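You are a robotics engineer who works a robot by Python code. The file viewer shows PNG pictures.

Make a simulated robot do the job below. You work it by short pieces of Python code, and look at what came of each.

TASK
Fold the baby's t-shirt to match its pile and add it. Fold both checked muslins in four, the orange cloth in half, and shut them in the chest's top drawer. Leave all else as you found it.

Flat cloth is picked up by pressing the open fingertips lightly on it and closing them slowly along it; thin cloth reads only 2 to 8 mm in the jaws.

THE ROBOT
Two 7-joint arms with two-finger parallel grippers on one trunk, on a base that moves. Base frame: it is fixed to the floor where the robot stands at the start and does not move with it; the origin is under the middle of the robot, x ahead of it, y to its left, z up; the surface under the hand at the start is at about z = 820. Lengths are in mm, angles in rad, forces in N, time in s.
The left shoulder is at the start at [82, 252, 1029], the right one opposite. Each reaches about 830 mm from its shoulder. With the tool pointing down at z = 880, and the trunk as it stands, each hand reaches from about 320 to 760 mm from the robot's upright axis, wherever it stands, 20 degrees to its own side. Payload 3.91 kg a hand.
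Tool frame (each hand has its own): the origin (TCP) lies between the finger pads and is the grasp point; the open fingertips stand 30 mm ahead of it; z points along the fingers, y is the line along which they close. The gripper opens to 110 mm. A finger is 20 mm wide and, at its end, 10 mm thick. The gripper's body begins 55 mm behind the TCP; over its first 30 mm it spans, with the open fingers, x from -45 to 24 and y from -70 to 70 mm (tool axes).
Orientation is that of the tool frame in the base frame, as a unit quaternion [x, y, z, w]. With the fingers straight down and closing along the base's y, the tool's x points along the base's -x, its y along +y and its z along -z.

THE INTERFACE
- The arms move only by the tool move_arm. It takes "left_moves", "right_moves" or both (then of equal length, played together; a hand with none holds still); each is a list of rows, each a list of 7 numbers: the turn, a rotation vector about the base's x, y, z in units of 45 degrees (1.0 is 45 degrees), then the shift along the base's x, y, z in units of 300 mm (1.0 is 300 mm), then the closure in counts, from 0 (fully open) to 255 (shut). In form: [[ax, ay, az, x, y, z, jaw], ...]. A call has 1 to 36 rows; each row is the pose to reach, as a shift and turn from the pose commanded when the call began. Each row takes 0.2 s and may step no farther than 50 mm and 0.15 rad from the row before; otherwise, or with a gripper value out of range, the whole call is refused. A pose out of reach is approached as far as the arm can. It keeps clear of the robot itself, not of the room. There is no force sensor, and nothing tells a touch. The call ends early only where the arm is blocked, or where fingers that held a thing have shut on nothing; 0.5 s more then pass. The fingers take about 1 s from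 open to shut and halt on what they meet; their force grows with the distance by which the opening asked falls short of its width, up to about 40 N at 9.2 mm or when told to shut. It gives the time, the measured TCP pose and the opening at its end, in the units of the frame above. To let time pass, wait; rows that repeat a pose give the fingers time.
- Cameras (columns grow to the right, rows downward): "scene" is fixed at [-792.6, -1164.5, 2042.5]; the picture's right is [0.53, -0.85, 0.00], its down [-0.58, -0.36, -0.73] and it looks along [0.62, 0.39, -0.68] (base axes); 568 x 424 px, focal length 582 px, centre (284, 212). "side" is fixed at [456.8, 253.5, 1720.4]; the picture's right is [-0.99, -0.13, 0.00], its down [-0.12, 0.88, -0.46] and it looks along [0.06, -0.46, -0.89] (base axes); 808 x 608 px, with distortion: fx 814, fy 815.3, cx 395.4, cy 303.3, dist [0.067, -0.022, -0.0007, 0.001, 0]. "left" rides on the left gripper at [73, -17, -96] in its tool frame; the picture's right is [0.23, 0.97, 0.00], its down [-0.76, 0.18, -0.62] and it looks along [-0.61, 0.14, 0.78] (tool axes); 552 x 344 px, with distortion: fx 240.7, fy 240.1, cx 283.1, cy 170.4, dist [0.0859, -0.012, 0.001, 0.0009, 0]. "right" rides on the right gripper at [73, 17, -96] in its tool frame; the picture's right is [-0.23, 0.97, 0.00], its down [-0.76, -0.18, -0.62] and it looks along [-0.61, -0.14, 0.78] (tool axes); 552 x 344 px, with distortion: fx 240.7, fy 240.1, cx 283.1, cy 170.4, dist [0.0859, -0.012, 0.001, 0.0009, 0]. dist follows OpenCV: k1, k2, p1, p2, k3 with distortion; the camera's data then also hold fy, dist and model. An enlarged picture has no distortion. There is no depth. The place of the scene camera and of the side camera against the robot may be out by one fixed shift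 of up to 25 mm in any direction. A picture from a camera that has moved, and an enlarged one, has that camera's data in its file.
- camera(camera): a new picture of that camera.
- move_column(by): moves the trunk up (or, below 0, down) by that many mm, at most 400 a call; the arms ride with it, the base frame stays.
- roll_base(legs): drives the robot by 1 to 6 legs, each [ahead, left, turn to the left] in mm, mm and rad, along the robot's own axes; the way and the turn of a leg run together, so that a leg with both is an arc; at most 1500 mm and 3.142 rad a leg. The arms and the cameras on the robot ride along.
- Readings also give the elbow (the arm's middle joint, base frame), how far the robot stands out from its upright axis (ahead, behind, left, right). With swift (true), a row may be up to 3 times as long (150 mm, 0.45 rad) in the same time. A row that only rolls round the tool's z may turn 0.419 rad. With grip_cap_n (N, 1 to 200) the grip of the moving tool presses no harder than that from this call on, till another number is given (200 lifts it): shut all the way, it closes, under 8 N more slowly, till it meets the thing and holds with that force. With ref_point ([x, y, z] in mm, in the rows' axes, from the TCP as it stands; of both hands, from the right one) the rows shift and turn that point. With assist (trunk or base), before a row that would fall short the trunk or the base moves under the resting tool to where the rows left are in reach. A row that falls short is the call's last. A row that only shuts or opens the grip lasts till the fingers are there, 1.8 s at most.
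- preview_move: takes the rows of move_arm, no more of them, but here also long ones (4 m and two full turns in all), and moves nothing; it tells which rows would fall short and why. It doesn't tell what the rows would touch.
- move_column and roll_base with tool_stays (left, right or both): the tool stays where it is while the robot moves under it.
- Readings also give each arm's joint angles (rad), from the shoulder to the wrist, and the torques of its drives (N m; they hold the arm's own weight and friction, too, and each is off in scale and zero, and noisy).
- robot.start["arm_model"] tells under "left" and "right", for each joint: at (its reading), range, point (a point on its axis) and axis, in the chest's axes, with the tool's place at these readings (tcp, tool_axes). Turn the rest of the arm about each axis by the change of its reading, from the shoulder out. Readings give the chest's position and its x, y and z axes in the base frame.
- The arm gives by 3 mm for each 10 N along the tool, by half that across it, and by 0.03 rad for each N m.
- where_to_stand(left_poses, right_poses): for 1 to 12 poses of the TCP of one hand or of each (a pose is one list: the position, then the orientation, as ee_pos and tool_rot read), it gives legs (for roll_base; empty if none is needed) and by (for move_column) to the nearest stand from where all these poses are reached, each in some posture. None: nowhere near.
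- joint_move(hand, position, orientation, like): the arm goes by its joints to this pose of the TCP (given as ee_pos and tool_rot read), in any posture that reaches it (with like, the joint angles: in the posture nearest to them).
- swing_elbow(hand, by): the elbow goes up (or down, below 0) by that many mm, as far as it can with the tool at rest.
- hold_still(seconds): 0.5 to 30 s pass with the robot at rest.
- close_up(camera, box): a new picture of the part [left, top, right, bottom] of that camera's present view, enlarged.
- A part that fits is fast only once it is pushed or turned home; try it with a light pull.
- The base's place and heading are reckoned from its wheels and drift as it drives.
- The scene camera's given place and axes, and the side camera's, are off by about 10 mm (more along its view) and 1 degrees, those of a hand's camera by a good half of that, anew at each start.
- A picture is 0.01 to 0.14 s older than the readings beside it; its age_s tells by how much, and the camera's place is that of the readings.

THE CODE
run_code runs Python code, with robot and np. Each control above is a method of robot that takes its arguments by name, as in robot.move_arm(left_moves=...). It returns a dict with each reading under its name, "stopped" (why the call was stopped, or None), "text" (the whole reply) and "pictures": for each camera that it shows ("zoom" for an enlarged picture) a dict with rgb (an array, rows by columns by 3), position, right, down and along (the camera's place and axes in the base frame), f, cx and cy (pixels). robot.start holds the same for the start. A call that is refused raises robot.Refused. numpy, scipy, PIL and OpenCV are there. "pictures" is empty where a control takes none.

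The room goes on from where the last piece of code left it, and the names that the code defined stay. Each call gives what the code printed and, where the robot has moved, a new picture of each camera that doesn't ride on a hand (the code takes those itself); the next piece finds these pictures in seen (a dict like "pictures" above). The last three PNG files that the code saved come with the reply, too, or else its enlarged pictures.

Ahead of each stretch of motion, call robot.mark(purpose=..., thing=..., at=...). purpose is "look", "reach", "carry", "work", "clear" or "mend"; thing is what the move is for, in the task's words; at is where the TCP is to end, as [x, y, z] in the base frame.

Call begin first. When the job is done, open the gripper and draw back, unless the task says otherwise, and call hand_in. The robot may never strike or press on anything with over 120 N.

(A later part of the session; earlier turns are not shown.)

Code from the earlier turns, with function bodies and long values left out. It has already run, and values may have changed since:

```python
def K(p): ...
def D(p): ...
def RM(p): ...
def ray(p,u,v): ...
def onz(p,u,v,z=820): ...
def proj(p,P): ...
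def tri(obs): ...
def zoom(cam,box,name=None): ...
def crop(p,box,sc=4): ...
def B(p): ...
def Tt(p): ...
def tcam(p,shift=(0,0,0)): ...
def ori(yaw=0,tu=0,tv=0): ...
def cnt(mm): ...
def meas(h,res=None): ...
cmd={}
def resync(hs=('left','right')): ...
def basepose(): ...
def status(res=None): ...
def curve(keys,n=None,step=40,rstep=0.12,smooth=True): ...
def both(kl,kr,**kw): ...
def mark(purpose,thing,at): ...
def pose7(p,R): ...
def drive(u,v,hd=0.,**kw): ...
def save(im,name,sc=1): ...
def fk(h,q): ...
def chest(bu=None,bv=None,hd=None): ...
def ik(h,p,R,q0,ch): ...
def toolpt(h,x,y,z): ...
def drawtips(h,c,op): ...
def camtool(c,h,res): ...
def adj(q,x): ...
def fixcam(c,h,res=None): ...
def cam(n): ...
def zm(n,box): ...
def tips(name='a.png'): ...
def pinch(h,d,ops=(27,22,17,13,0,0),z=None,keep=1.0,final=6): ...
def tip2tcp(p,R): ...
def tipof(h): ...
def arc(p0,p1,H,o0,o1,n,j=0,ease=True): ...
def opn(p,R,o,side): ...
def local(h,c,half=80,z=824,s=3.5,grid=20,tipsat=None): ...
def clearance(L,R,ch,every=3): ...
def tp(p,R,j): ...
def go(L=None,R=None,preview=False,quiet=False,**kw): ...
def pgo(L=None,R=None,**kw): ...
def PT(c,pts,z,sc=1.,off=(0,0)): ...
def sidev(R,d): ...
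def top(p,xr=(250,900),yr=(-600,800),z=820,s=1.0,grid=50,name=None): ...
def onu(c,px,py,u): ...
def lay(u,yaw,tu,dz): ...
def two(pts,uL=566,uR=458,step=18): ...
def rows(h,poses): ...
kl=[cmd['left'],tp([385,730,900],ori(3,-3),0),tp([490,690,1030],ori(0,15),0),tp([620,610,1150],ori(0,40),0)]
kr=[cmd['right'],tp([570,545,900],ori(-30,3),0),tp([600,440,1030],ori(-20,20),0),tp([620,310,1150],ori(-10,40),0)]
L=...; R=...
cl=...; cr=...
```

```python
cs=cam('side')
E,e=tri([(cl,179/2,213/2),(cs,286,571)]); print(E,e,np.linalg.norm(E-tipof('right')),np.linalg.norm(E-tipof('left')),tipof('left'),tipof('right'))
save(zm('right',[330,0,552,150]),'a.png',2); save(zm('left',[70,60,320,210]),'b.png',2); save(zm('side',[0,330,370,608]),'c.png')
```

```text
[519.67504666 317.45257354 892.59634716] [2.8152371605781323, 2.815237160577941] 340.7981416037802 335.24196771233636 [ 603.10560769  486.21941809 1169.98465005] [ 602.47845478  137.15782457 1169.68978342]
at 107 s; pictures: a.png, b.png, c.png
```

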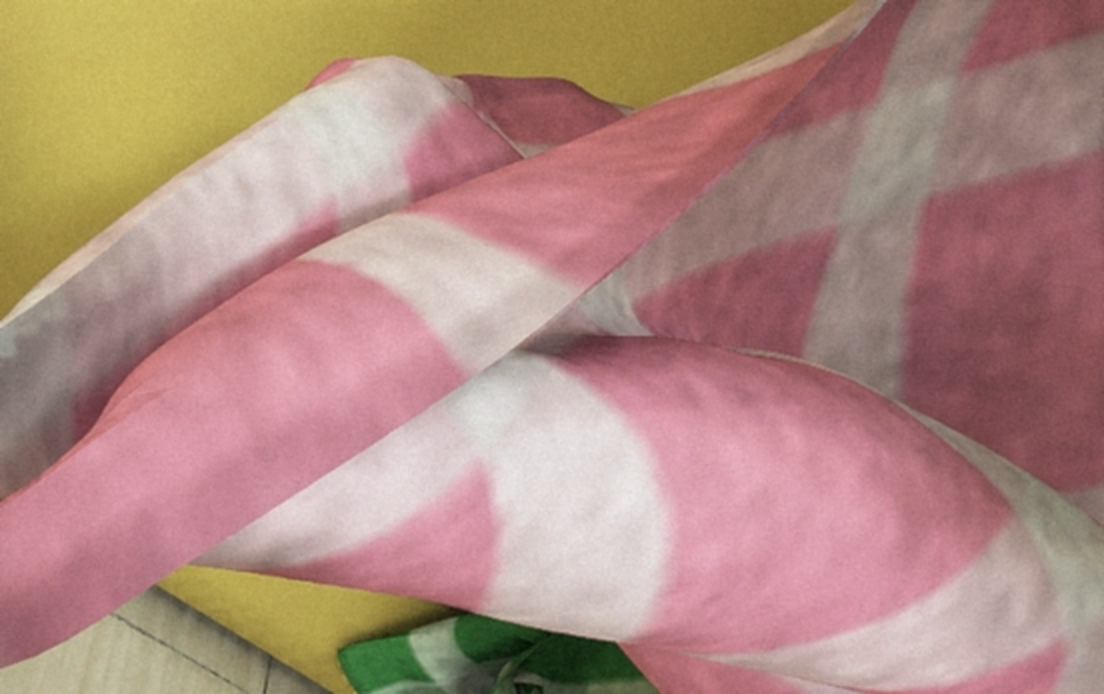

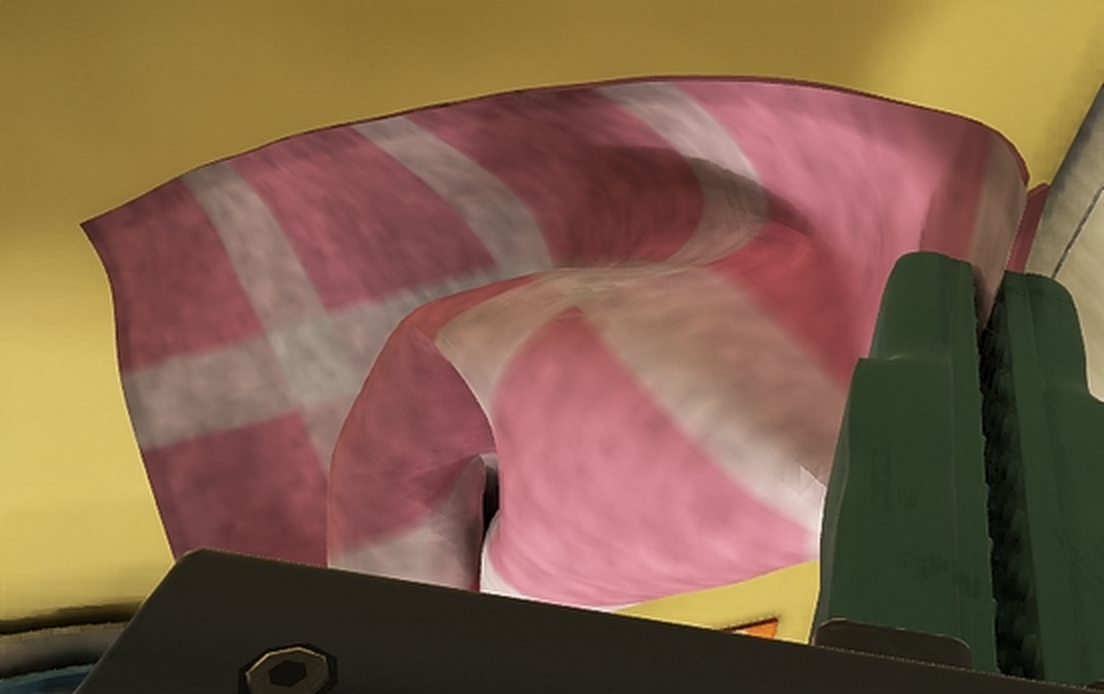

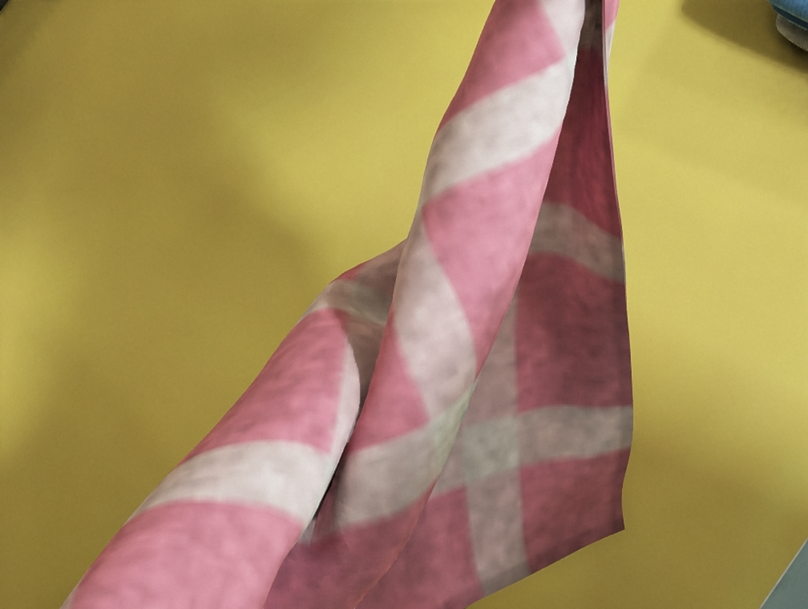

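```python
kl=[cmd['left'],tp([610,486,1100],ori(-70,26),0),tp([665,475,985],ori(-45,15),0),tp([680,470,950],ori(-35,12),0)]
kr=[cmd['right'],tp([610,135,1100],ori(30,26),0),tp([665,125,975],ori(-5,12),0),tp([690,120,900],ori(-25,5),0)]
L,R=both(kl,kr,step=30,rstep=.12)
mark('work','pink checked muslin',R[-1][0])
if pgo(L,R):
    cs=cam('side');cl=cam('left');save(cl,'b.png',2)
    save(zm('scene',[130,30,300,160]),'a.png',1.5)
```

```text
every row is in reach
left pos [673.6 470.1 979.1] err [-0.2  0.1 -0.2] rerr 0.002 z [ 0.21  0.   -0.98] x [-0.8   0.57 -0.17] open 2.5 q [ 2.42  0.46 -1.57  1.29  1.6  -1.6   0.22] elb [ 412.  676. 1108.]
right pos [687.4 120.7 929.9] err [0.  0.7 0. ] rerr 0.004 z [ 0.09 -0.   -1.  ] x [-0.9   0.42 -0.08] open 2.0 q [ 2.32  0.42 -1.56  1.14 -1.53  1.62 -1.98] elb [ 423.  -59. 1079.]
t 109.4 base [ 30. 299.] -0.001 chest z 1042.4 stopped None
at 110 s; pictures: scene, side, b.png, a.png
```

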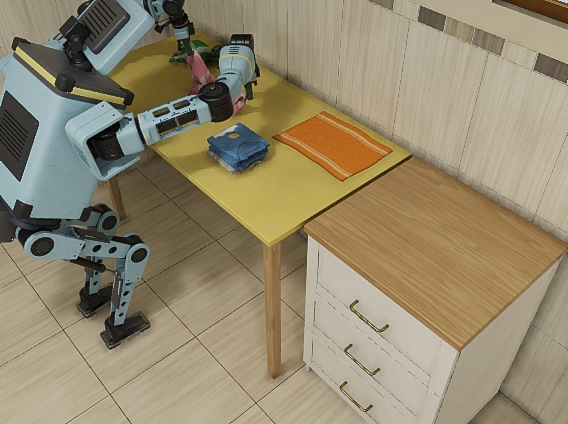

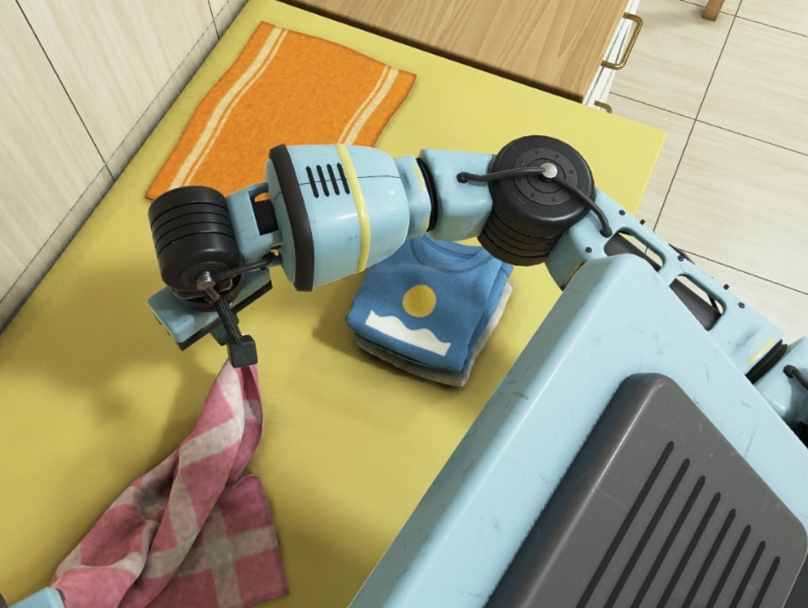

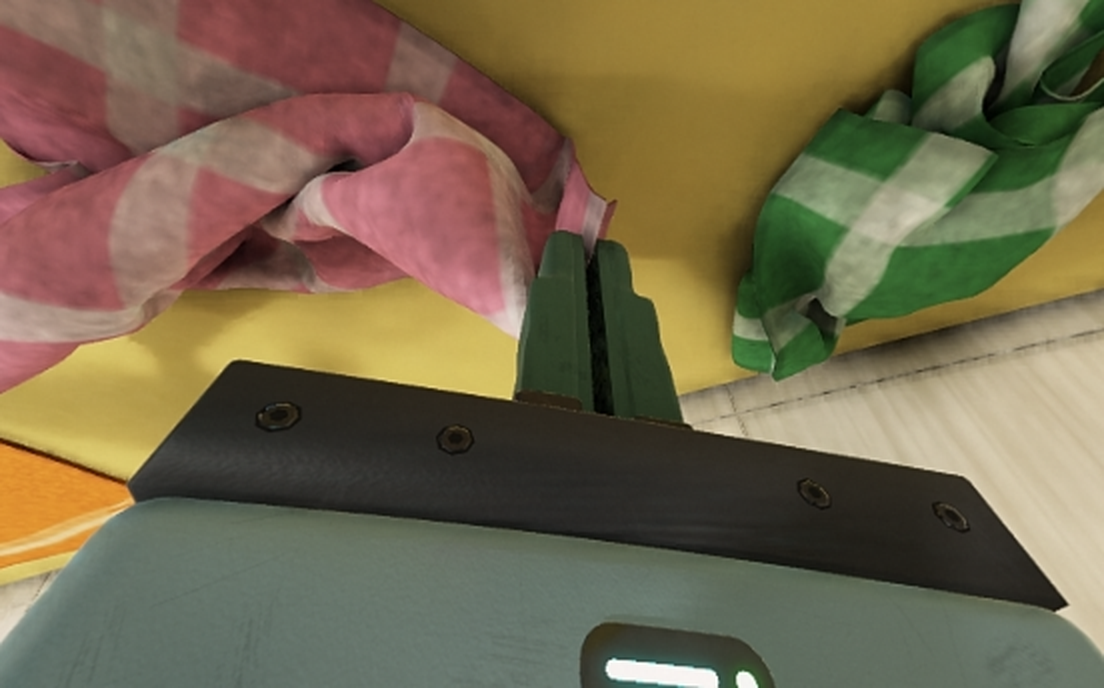

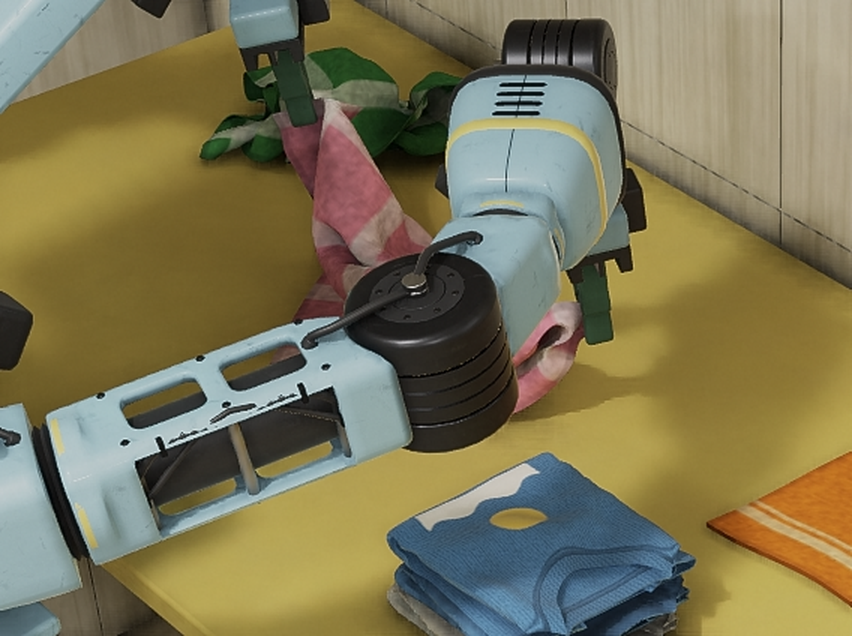

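```python
print(PT(cs,[(289,593),(248,607),(258,480)],822),PT(cl,[(372,0),(520,95)],822,2))
E=onz(cs,289,593,822); e1=onz(cs,248,607,822)-E; e1/=np.linalg.norm(e1); n1=np.array([e1[1],-e1[0],0]); print(E,e1,n1)
psi=np.degrees(np.arctan2(-n1[0],n1[1])); print(psi)
g=E+e1*18+n1*11
p,Rr,_=cmd['right']
R=[(p+[4,-6,-12],Rr,20),(p+[4,-10,-8],Rr,40)]
R+=curve([R[-1],tp([650,150,950],ori(-50),40),tp([560,260,940],ori(-100),34),tp([g[0],g[1],860],ori(psi),32)],step=40,rstep=.14)
mark('reach','pink checked muslin',[g[0],g[1],851])
if pgo(None,R):
    cr=cam('right');save(cr,'b.png',2); save(local('right',cr,z=822),'a.png')
```

```text
[[517.0, 329.0], [549.0, 358.0], [603.0, 238.0]] [[623.0, 416.0], [678.0, 455.0]]
[516.83959168 329.4034601  822.        ] [0.74447211 0.66765356 0.        ] [ 0.66765356 -0.74447211  0.        ]
-138.1137771325046
every row is in reach
left pos [673.7 470.  979.3] err [-0.1  0.  -0. ] rerr 0.003 z [ 0.21  0.   -0.98] x [-0.8   0.57 -0.17] open 2.5 q [ 2.42  0.46 -1.58  1.3   1.6  -1.6   0.22] elb [ 411.  675. 1110.]
right pos [537.8 333.5 889.7] err [ 0.2  0.3 -0.3] rerr 0.007 z [-0. -0. -1.] x [ 0.75  0.66 -0.  ] open 34.0 q [ 2.36  0.11 -1.68  1.47 -1.37  1.51  0.61] elb [ 439.   43. 1094.]
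t 113.6 base [ 29. 299.] -0.001 chest z 1043.1 stopped None
at 114 s; pictures: scene, side, b.png, a.png
```

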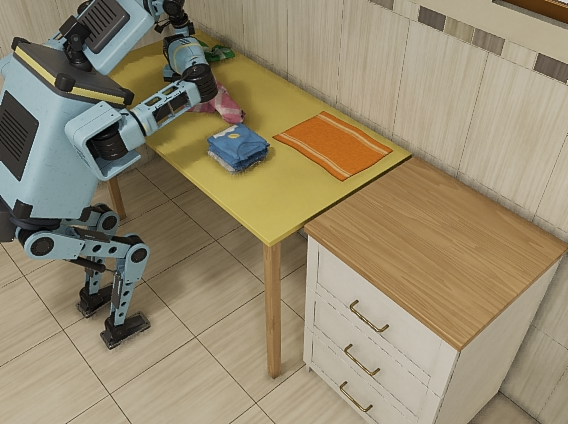

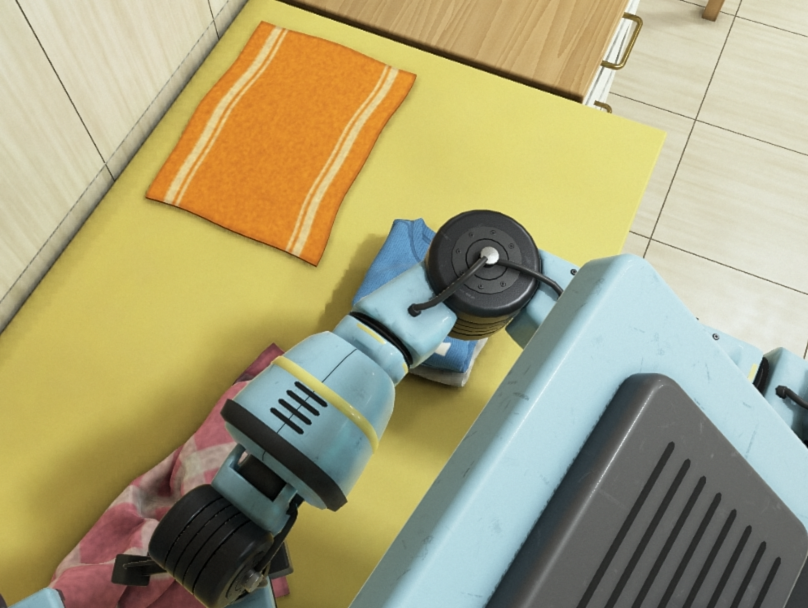

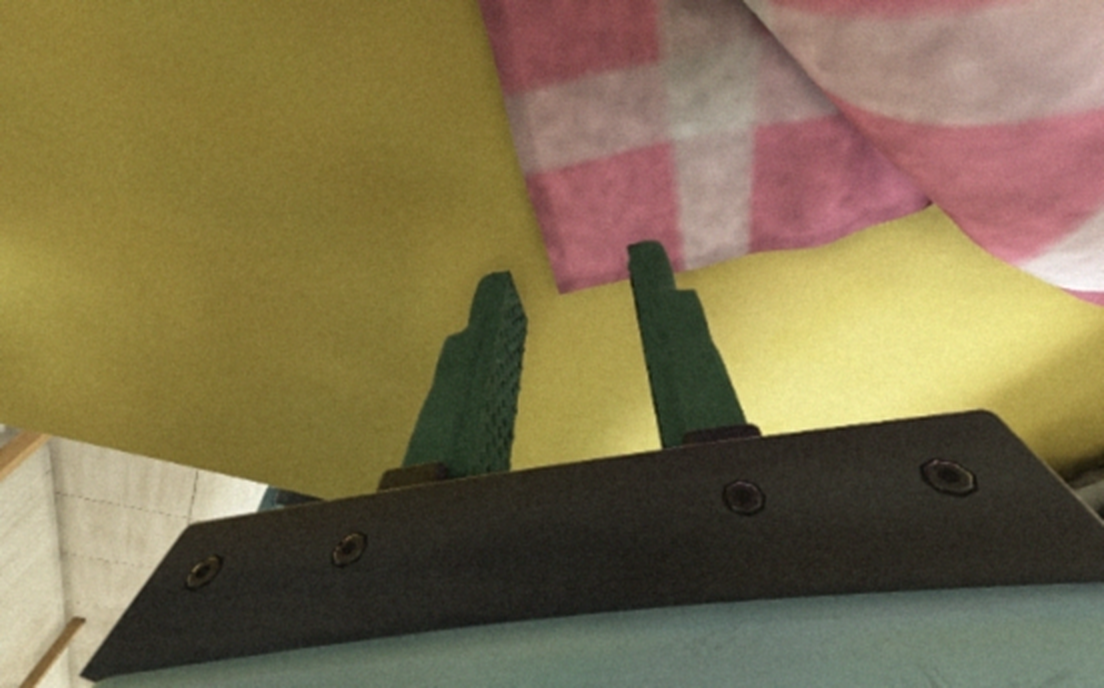

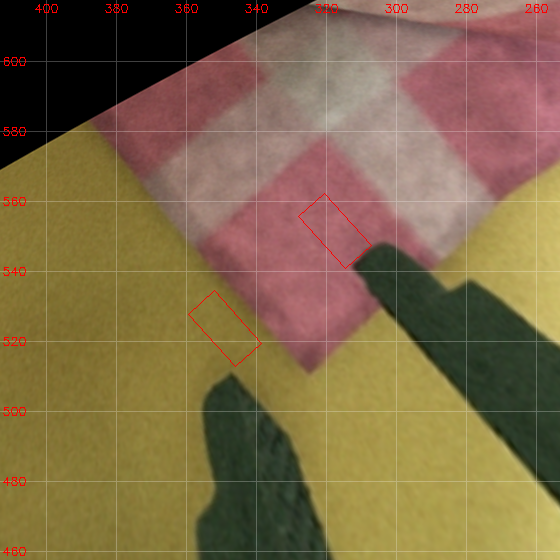

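```python
o=ori(psi)
R=[tp([537,326,842],o,31),tp([536.3,322.5,829],o,30),tp([536.3,322.5,823],o,30),tp([536.3,322.5,818.5],o,30)]
go(None,R)
go(None,pinch('right',n1,ops=(25,19,13,0,0),keep=0.5))
tips('a.png')
```

```text
left pos [673.2 470.  979.4] err [-0.6 -0.   0.1] rerr 0.003 z [ 0.21  0.   -0.98] x [-0.8   0.57 -0.17] open 2.5 q [ 2.42  0.46 -1.58  1.29  1.6  -1.6   0.22] elb [ 412.  676. 1109.]
right pos [536.1 323.3 852.6] err [-0.2  0.8  4.1] rerr 0.005 z [ 0.  0. -1.] x [0.74 0.67 0.  ] open 28.0 q [ 2.32  0.14 -1.74  1.52 -1.41  1.44  0.62] elb [ 441.   32. 1078.]
t 115.0 base [ 29. 299.] -0.001 chest z 1042.2 stopped None
left pos [673.1 470.2 979.5] err [-0.6  0.2  0.2] rerr 0.003 z [ 0.21  0.   -0.98] x [-0.8   0.57 -0.17] open 2.5 q [ 2.42  0.46 -1.58  1.29  1.6  -1.6   0.22] elb [ 412.  676. 1109.]
right pos [539.9 318.6 852.8] err [-0.4  0.6  4.3] rerr 0.006 z [ 0.  0. -1.] x [0.74 0.67 0.01] open 2.0 q [ 2.32  0.16 -1.74  1.52 -1.41  1.43  0.61] elb [ 440.   27. 1078.]
t 116.4 base [ 29. 299.] -0.001 chest z 1042.2 stopped None
at 116 s; pictures: scene, side, a.png
```

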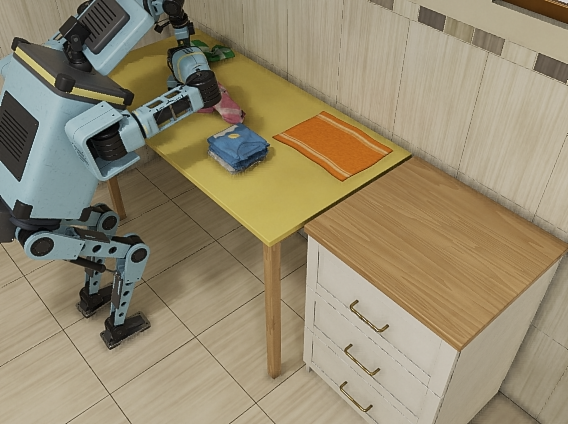

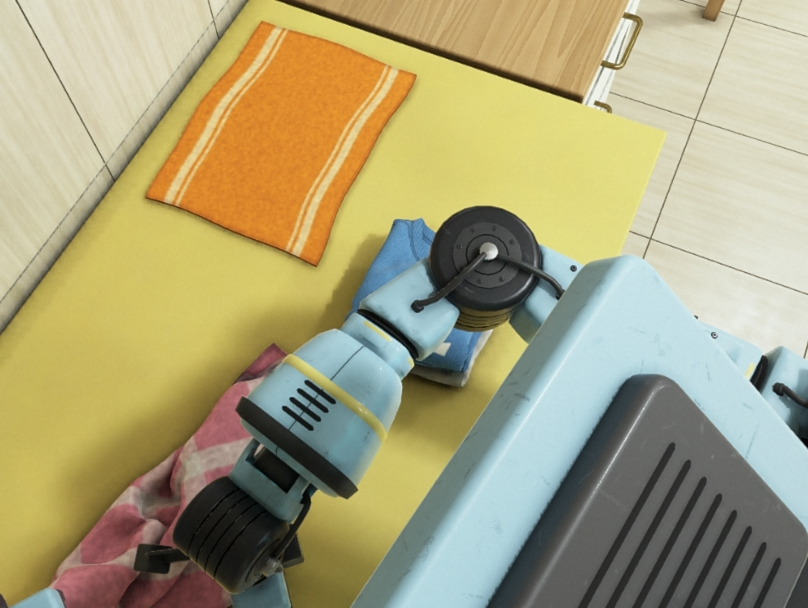

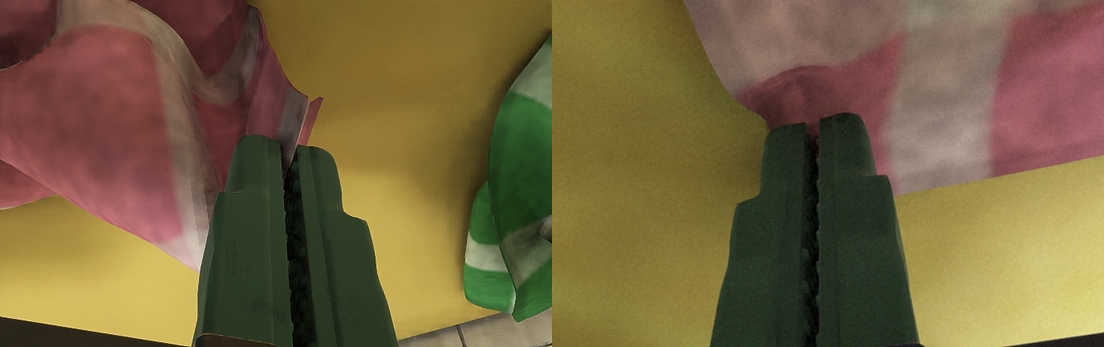

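```python
kl=[cmd['left'],tp([675,470,985],ori(-35,14),0),tp([650,462,1090],ori(-25,27),0),tp([625,452,1215],ori(-15,42),0)]
kr=[cmd['right'],tp([545,305,905],ori(-130,4),0),tp([590,215,1070],ori(-108,24),0),tp([625,156,1215],ori(-90,42),0)]
L,R=both(kl,kr,step=32)
mark('work','pink checked muslin',R[-1][0])
if pgo(L,R):
    cl=cam('left');cr=cam('right');save(np.concatenate([cl['rgb'],cr['rgb']],1),'b.png',1.4)
    save(zm('scene',[110,0,300,150]),'a.png',1.5)
```

```text
every row is in reach
left pos [ 605.   451.4 1237.7] err [ 0.  -0.6  0.4] rerr 0.003 z [ 0.67 -0.   -0.74] x [-0.72  0.26 -0.65] open 2.5 q [ 2.79  0.49 -1.37  1.47  1.46 -1.7   0.7 ] elb [ 355.  684. 1217.]
right pos [ 605.3  156.3 1237.7] err [0.4 0.3 0.4] rerr 0.004 z [ 0.67 -0.   -0.74] x [-0.  1. -0.] open 2.0 q [ 2.83  0.48 -1.44  1.46 -1.64  1.67 -0.6 ] elb [ 349.  -78. 1226.]
t 119.7 base [ 29. 299.] -0.001 chest z 1042.5 stopped None
at 122 s; pictures: scene, side, b.png, a.png
```

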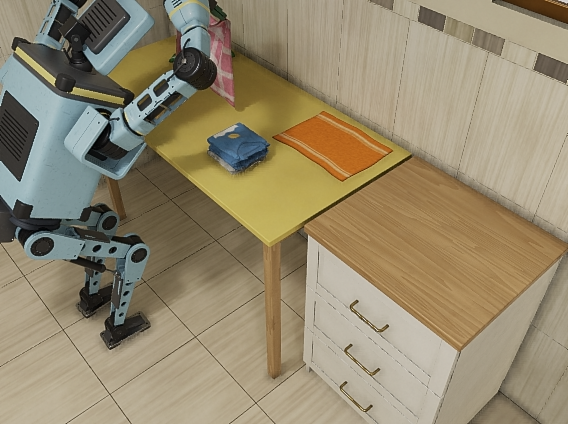

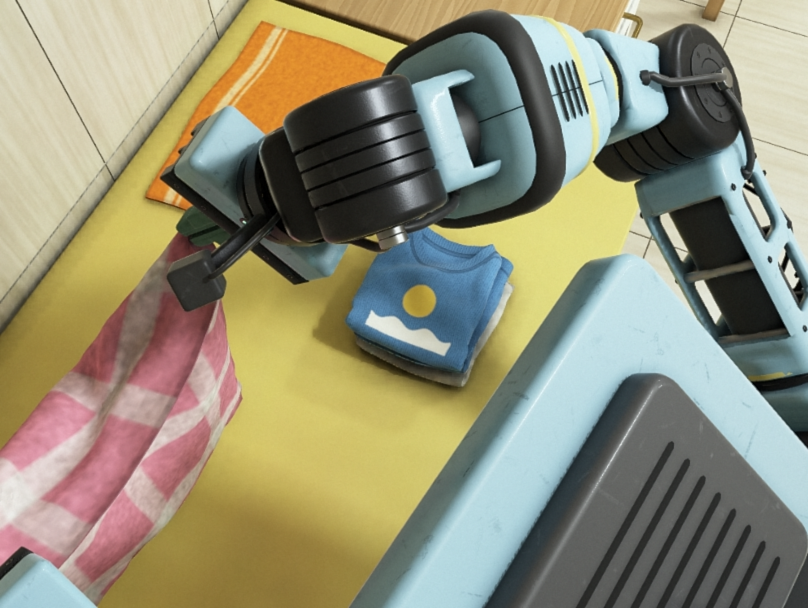

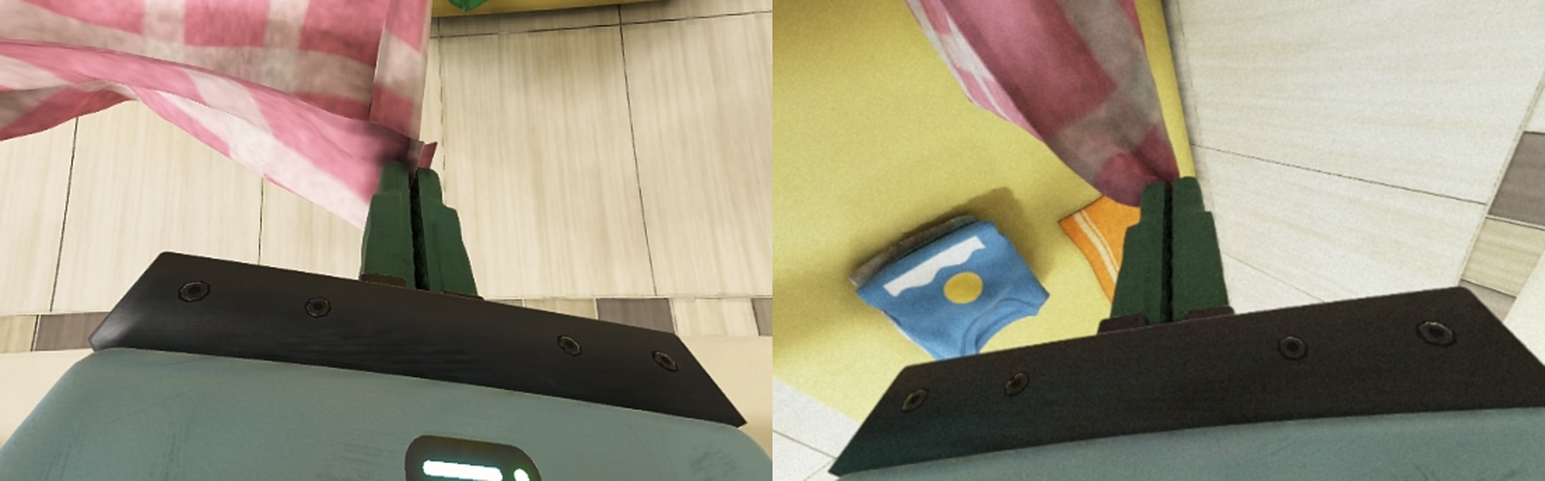

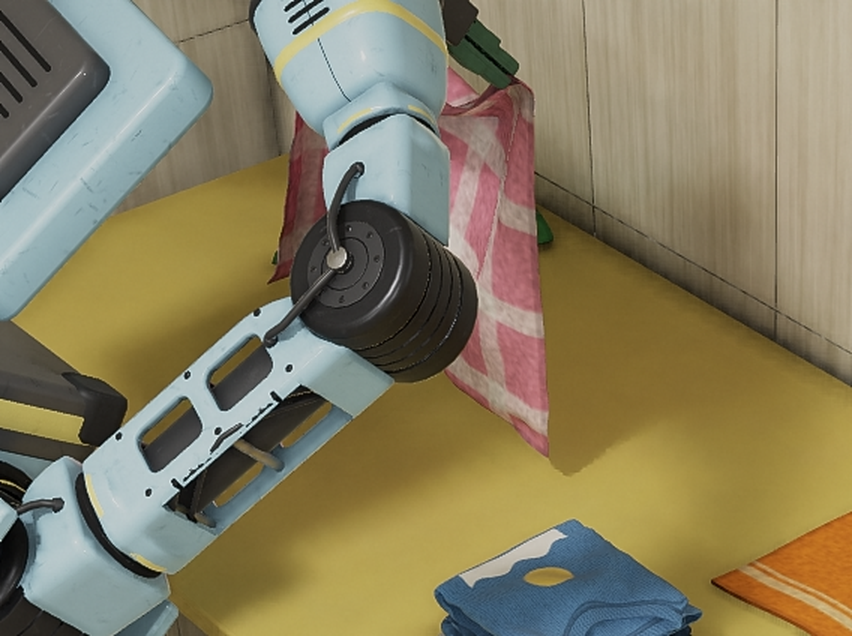

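```python
print(onu(cl,125/1.4,95/1.4,625),onu(cl,0,140/1.4,625),onu(cl,365/1.4,228/1.4,625))
cs=cam('side'); z=zm('scene',[110,0,300,150])
print(tri([(cs,243,397),(z,550/1.5,457/1.5)]), onu(z,272/1.5,283/1.5,610))
save(zm('left',[0,0,330,205]),'a.png',2); save(zm('side',[0,230,300,608]),'b.png')
```

```text
[ 625.  328. 1170.] [ 625.  279. 1190.] [ 625.  433. 1233.]
(array([660.32847359, 163.87925116, 837.92402292]), [0.708116261137836, 0.7081162611380796]) [610. 518. 879.]
at 124 s; pictures: a.png, b.png
```

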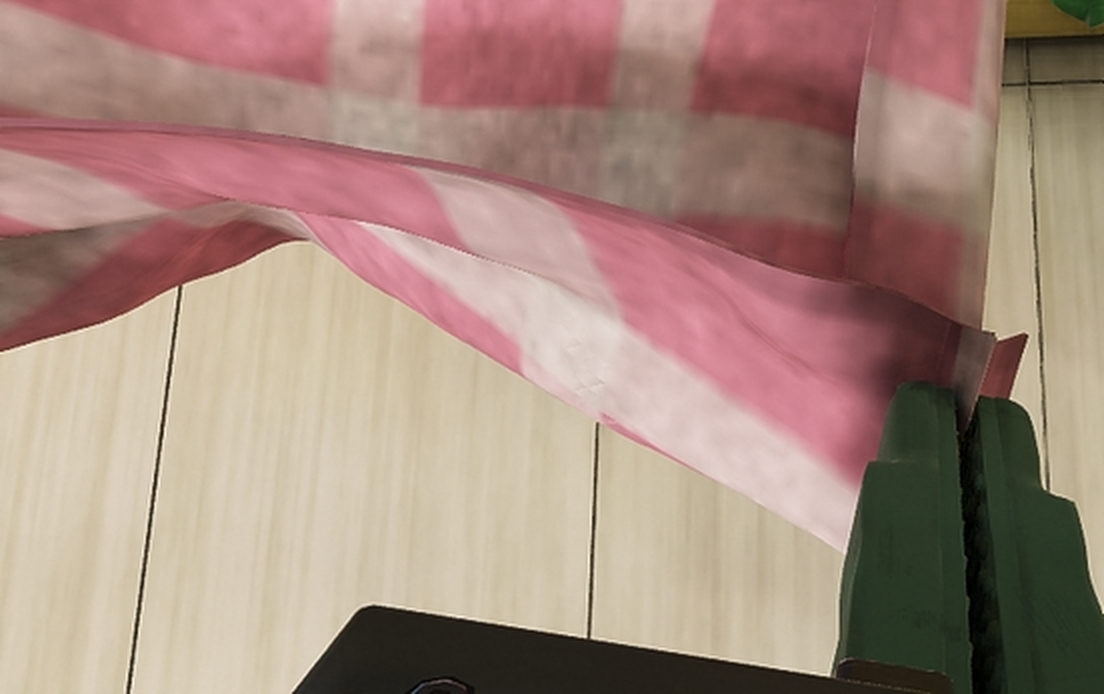

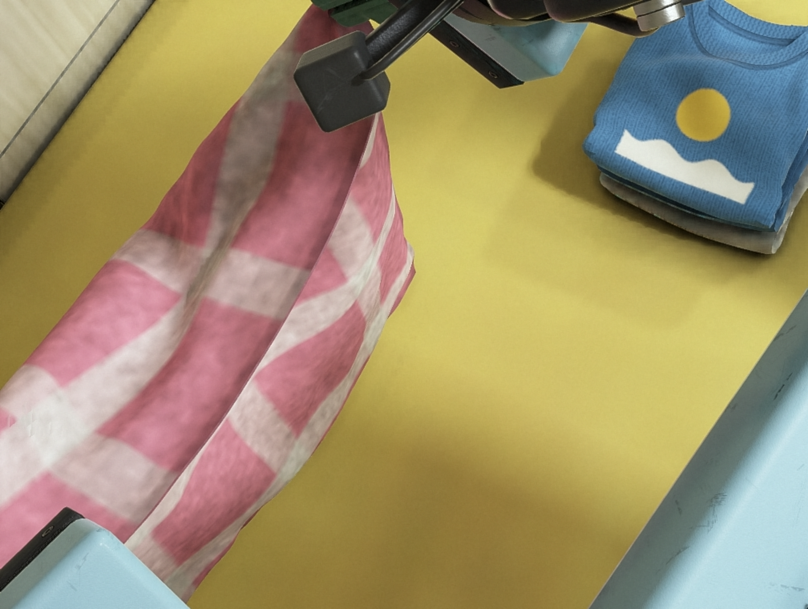

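```python
def pair(pts,vL,vR,yL,yR,step=30,j=0,dzL=2,**kw):
    kl=[cmd['left']]+[tp([u,vL,z+dzL],ori(yL,tu),j) for u,z,tu in pts]
    kr=[cmd['right']]+[tp([u,vR,z],ori(yR,tu),j) for u,z,tu in pts]
    return both(kl,kr,step=step,**kw)
L,R=pair([(700,1222,44),(722,1210,44),(690,1165,40),(600,1085,30),(500,1000,18),(425,935,8)],428,119,-10,-90,step=25)
mark('work','pink checked muslin',R[-1][0])
if pgo(L,R):
    cl=cam('left');cr=cam('right');cs=cam('side');save(np.concatenate([cl['rgb'],cr['rgb']],1),'b.png',1.4)
    save(np.concatenate([top(c,xr=(400,850),yr=(20,560),z=822,s=1.2) for c in(cl,cs)],1),'a.png')
```

```text
every row is in reach
left pos [420.6 428.2 966.1] err [-0.2  0.2 -0.6] rerr 0.004 z [ 0.14  0.   -0.99] x [-0.98  0.17 -0.14] open 2.5 q [ 2.44  0.66 -1.43  2.24  1.8  -1.68  1.43] elb [ 381.  733. 1113.]
right pos [420.2 118.9 964.8] err [-0.6 -0.1  0.1] rerr 0.004 z [ 0.14 -0.   -0.99] x [ 0.  1. -0.] open 1.8 q [ 2.48  0.85 -1.48  2.31 -1.33  1.66 -0.1 ] elb [ 339. -182. 1110.]
t 128.6 base [ 29. 299.] -0.001 chest z 1042.3 stopped None
at 129 s; pictures: scene, side, b.png, a.png
```

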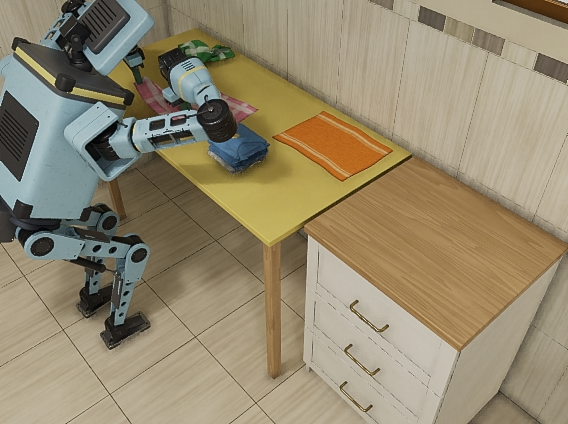

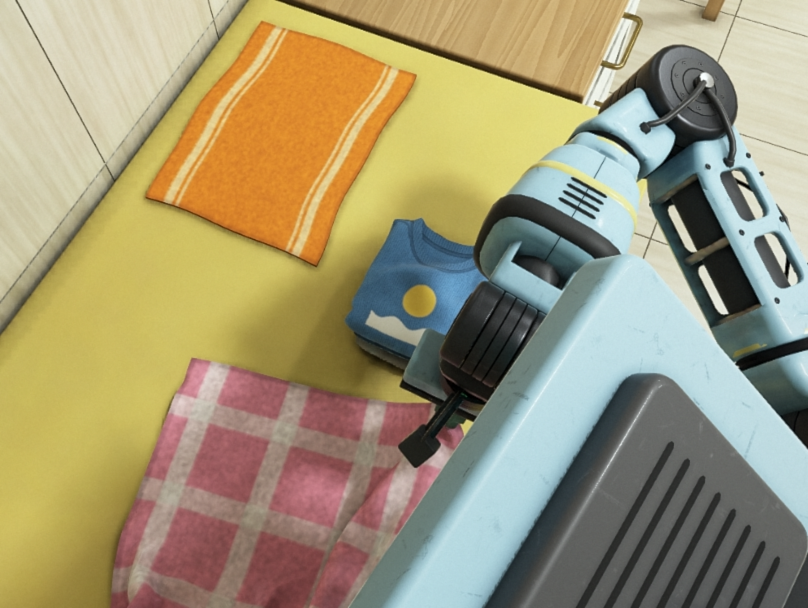

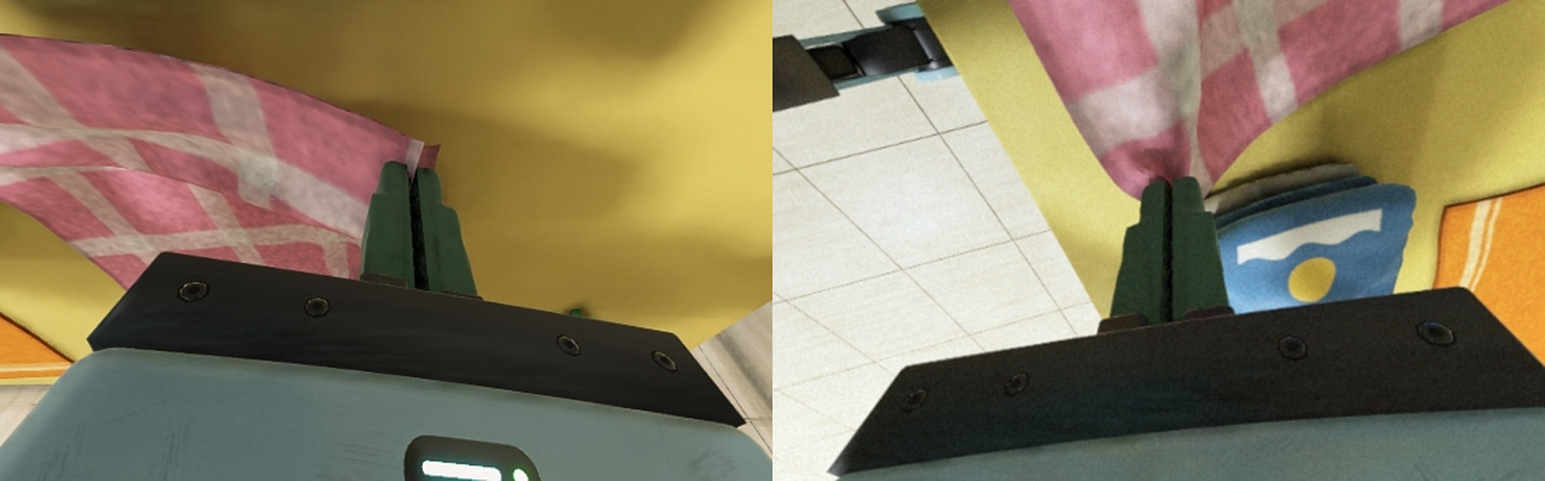

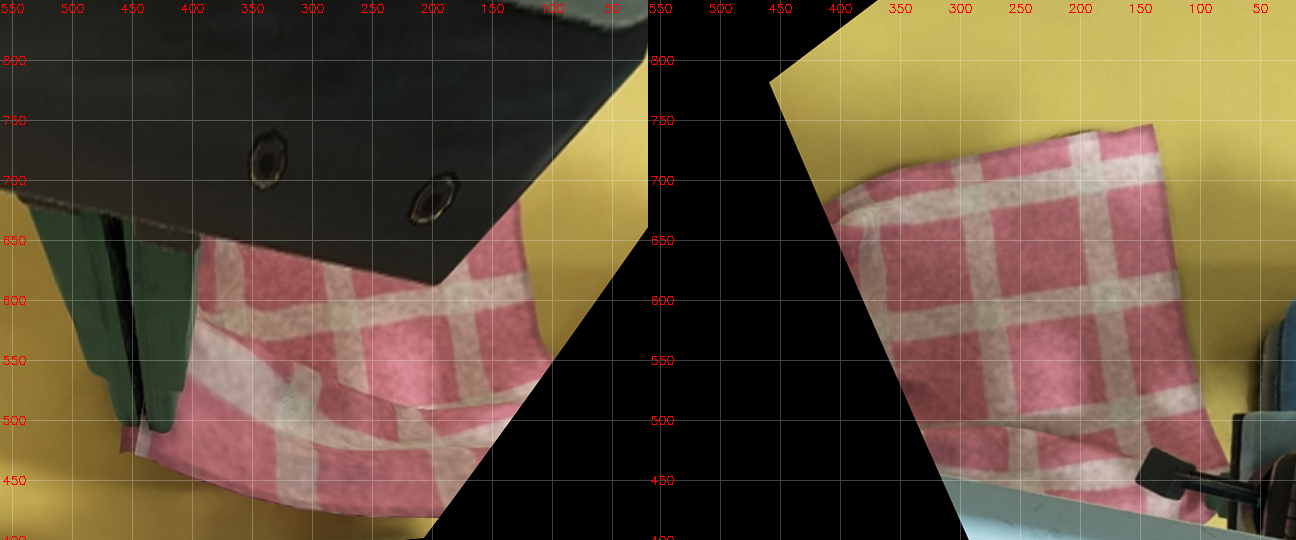

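```python
z=zm('scene',[110,45,220,128]);save(z,'a.png',1.8)
save(zm('side',[60,470,260,608]),'b.png')
```

```text
at 129 s; pictures: a.png, b.png
```

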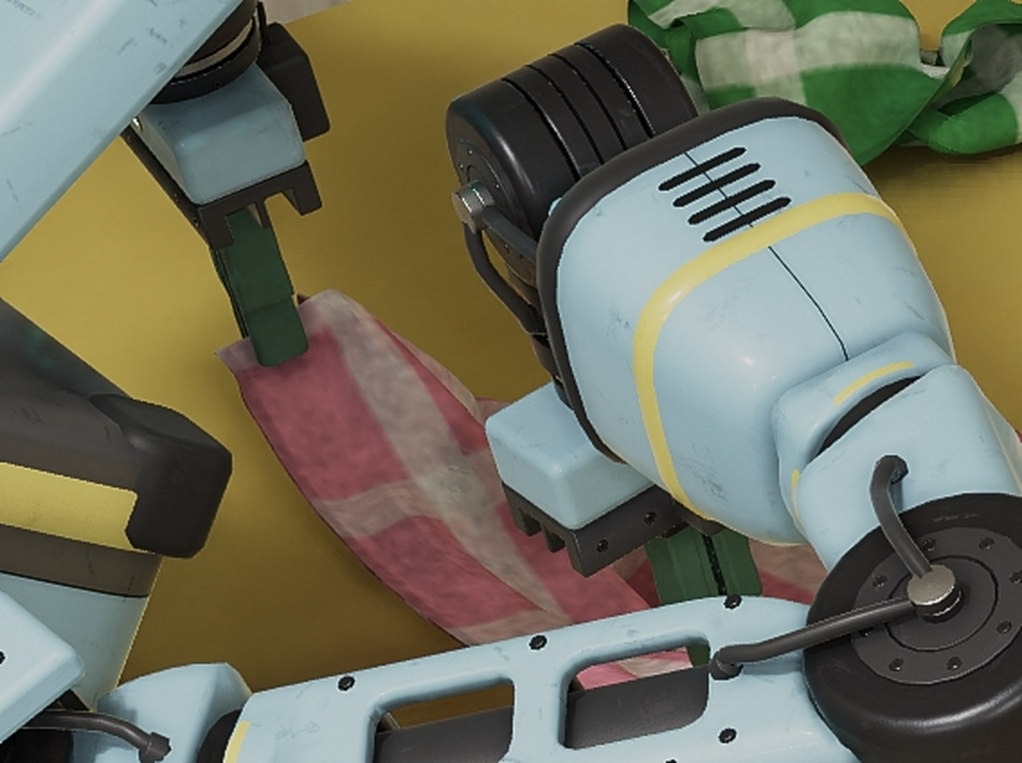

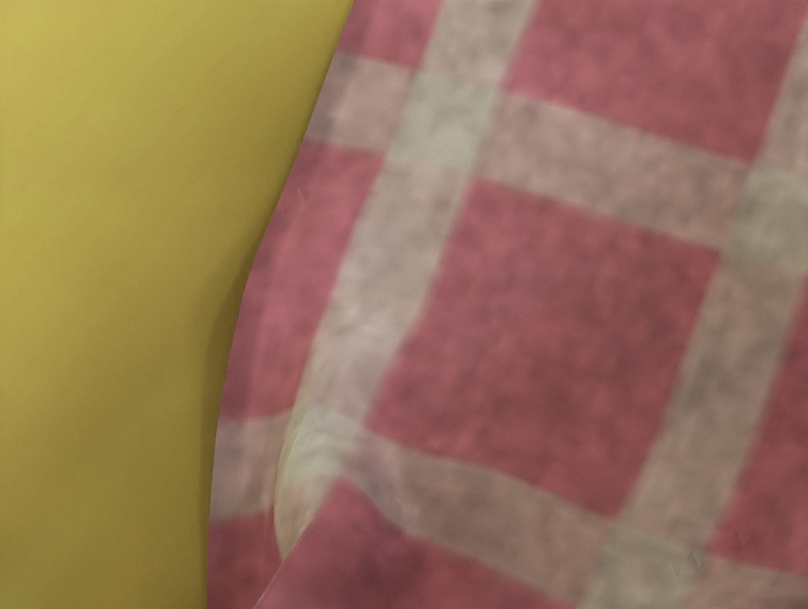

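```python
kl=[cmd['left'],tp([385,430,890],ori(-6,3),0),tp([366,432,835],ori(-3,0),0),tp([365,432,824],ori(-3,0),0)]
kr=[cmd['right'],tp([400,120,905],ori(-90,4),0),tp([385,122,870],ori(-90,2),0)]
L,R=both(kl,kr,step=22)
o=ori(-3,0)
L+=[tp([365,440,824],o,18),tp([365,449,824],o,36),tp([365,449,826],o,38),tp([365,449,850],o,38)]
L+=curve([L[-1],tp([372,455,900],ori(-45),34),tp([372,462,905],ori(-85),32)],rstep=.14)
mark('mend','pink checked muslin',L[-1][0])
if pgo(L,R):
    cl=cam('left');save(cl,'b.png',2);top(cl,xr=(300,750),yr=(150,600),z=822,s=1.6,name='a.png')
```

```text
every row is in reach
left pos [372.3 462.6 934.9] err [ 0.3  0.6 -0.1] rerr 0.004 z [-0.  0. -1.] x [-0.08  1.    0.  ] open 31.5 q [ 2.28  0.78 -1.33  2.39  1.87 -1.73  0.16] elb [ 366.  765. 1069.]
right pos [383.8 121.5 900.1] err [-0.1 -0.5  0.1] rerr 0.004 z [ 0.04  0.   -1.  ] x [0. 1. 0.] open 1.8 q [ 2.36  0.87 -1.55  2.42 -1.39  1.58 -0.02] elb [ 343. -186. 1078.]
t 133.7 base [ 29. 299.] -0.001 chest z 1042.5 stopped None
at 134 s; pictures: scene, side, b.png, a.png
```

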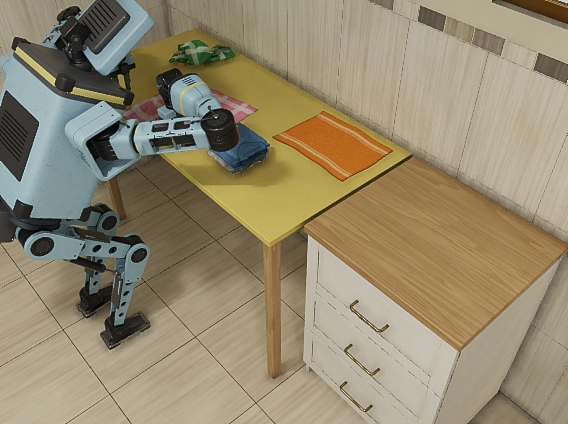

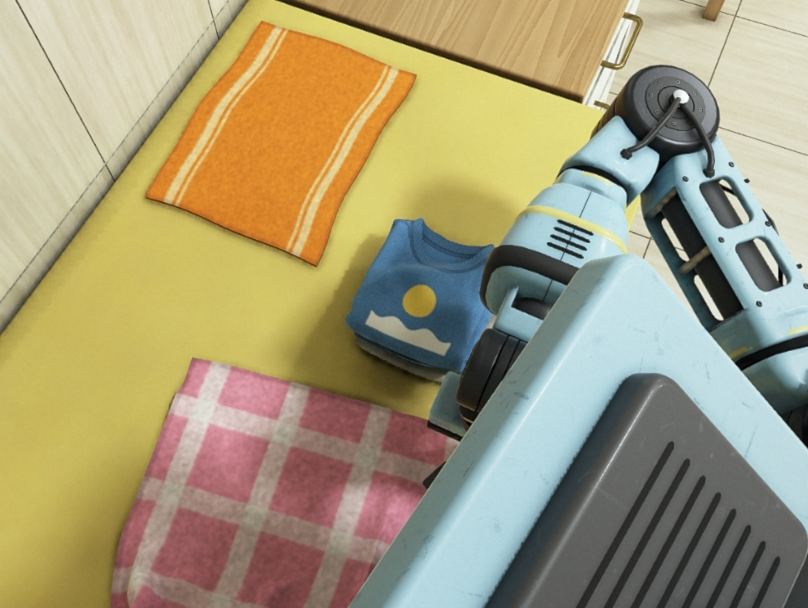

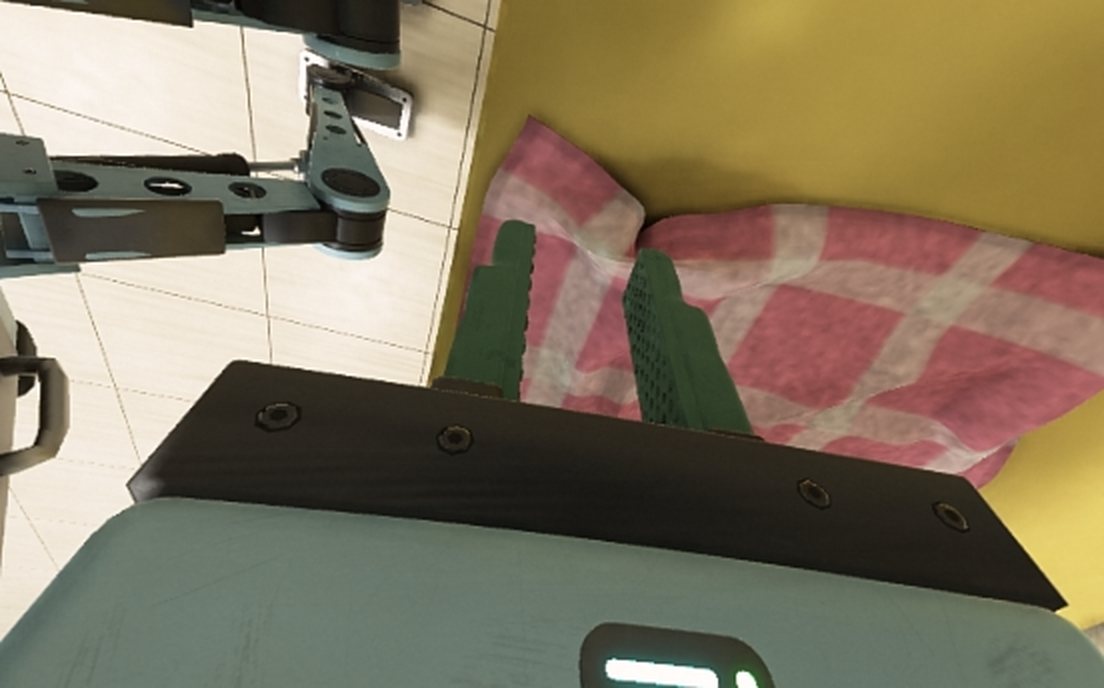

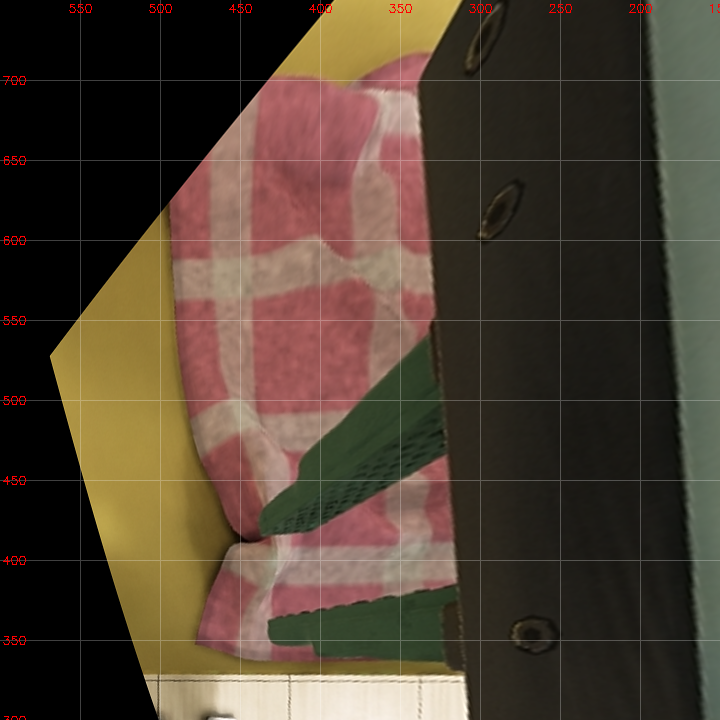

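```python
z=zm('scene',[160,30,245,80]); top(z,xr=(680,980),yr=(380,780),z=825,s=2,name='b.png')
o=ori(-105)
L=curve([cmd['left'],tp([363,454,850],o,30),tp([362,453,832],o,30)],step=22)+[tp([362,453,825],o,30),tp([362,453,821],o,30)]
mark('mend','pink checked muslin',L[-1][0])
if pgo(L,None):
    tips('c.png')
    go(pinch('left',[.966,-.26],ops=(25,19,13,0,0),keep=0.3),None)
    tips('a.png')
```

```text
every row is in reach
left pos [362.  453.  853.2] err [0.  0.  2.2] rerr 0.007 z [ 0. -0. -1.] x [ 0.26  0.96 -0.  ] open 29.5 q [ 2.1   0.76 -1.46  2.46  1.59 -1.65 -0.14] elb [ 372.  761. 1019.]
right pos [383.6 121.5 900.1] err [-0.3 -0.5  0.1] rerr 0.004 z [ 0.04  0.   -1.  ] x [0. 1. 0.] open 1.8 q [ 2.36  0.87 -1.55  2.42 -1.39  1.58 -0.02] elb [ 343. -186. 1078.]
t 135.5 base [ 29. 299.] -0.001 chest z 1042.7 stopped None
left pos [365.3 452.  853.2] err [-0.1 -0.   2.2] rerr 0.005 z [ 0.  0. -1.] x [0.26 0.97 0.  ] open 1.5 q [ 2.1   0.75 -1.46  2.45  1.59 -1.65 -0.14] elb [ 373.  759. 1019.]
right pos [383.4 121.4 900.2] err [-0.5 -0.6  0.2] rerr 0.004 z [ 0.04  0.   -1.  ] x [0. 1. 0.] open 1.8 q [ 2.36  0.87 -1.55  2.42 -1.39  1.58 -0.02] elb [ 343. -186. 1078.]
t 137.1 base [ 29. 299.] -0.001 chest z 1042.7 stopped None
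at 137 s; pictures: scene, side, b.png, c.png, a.png
```

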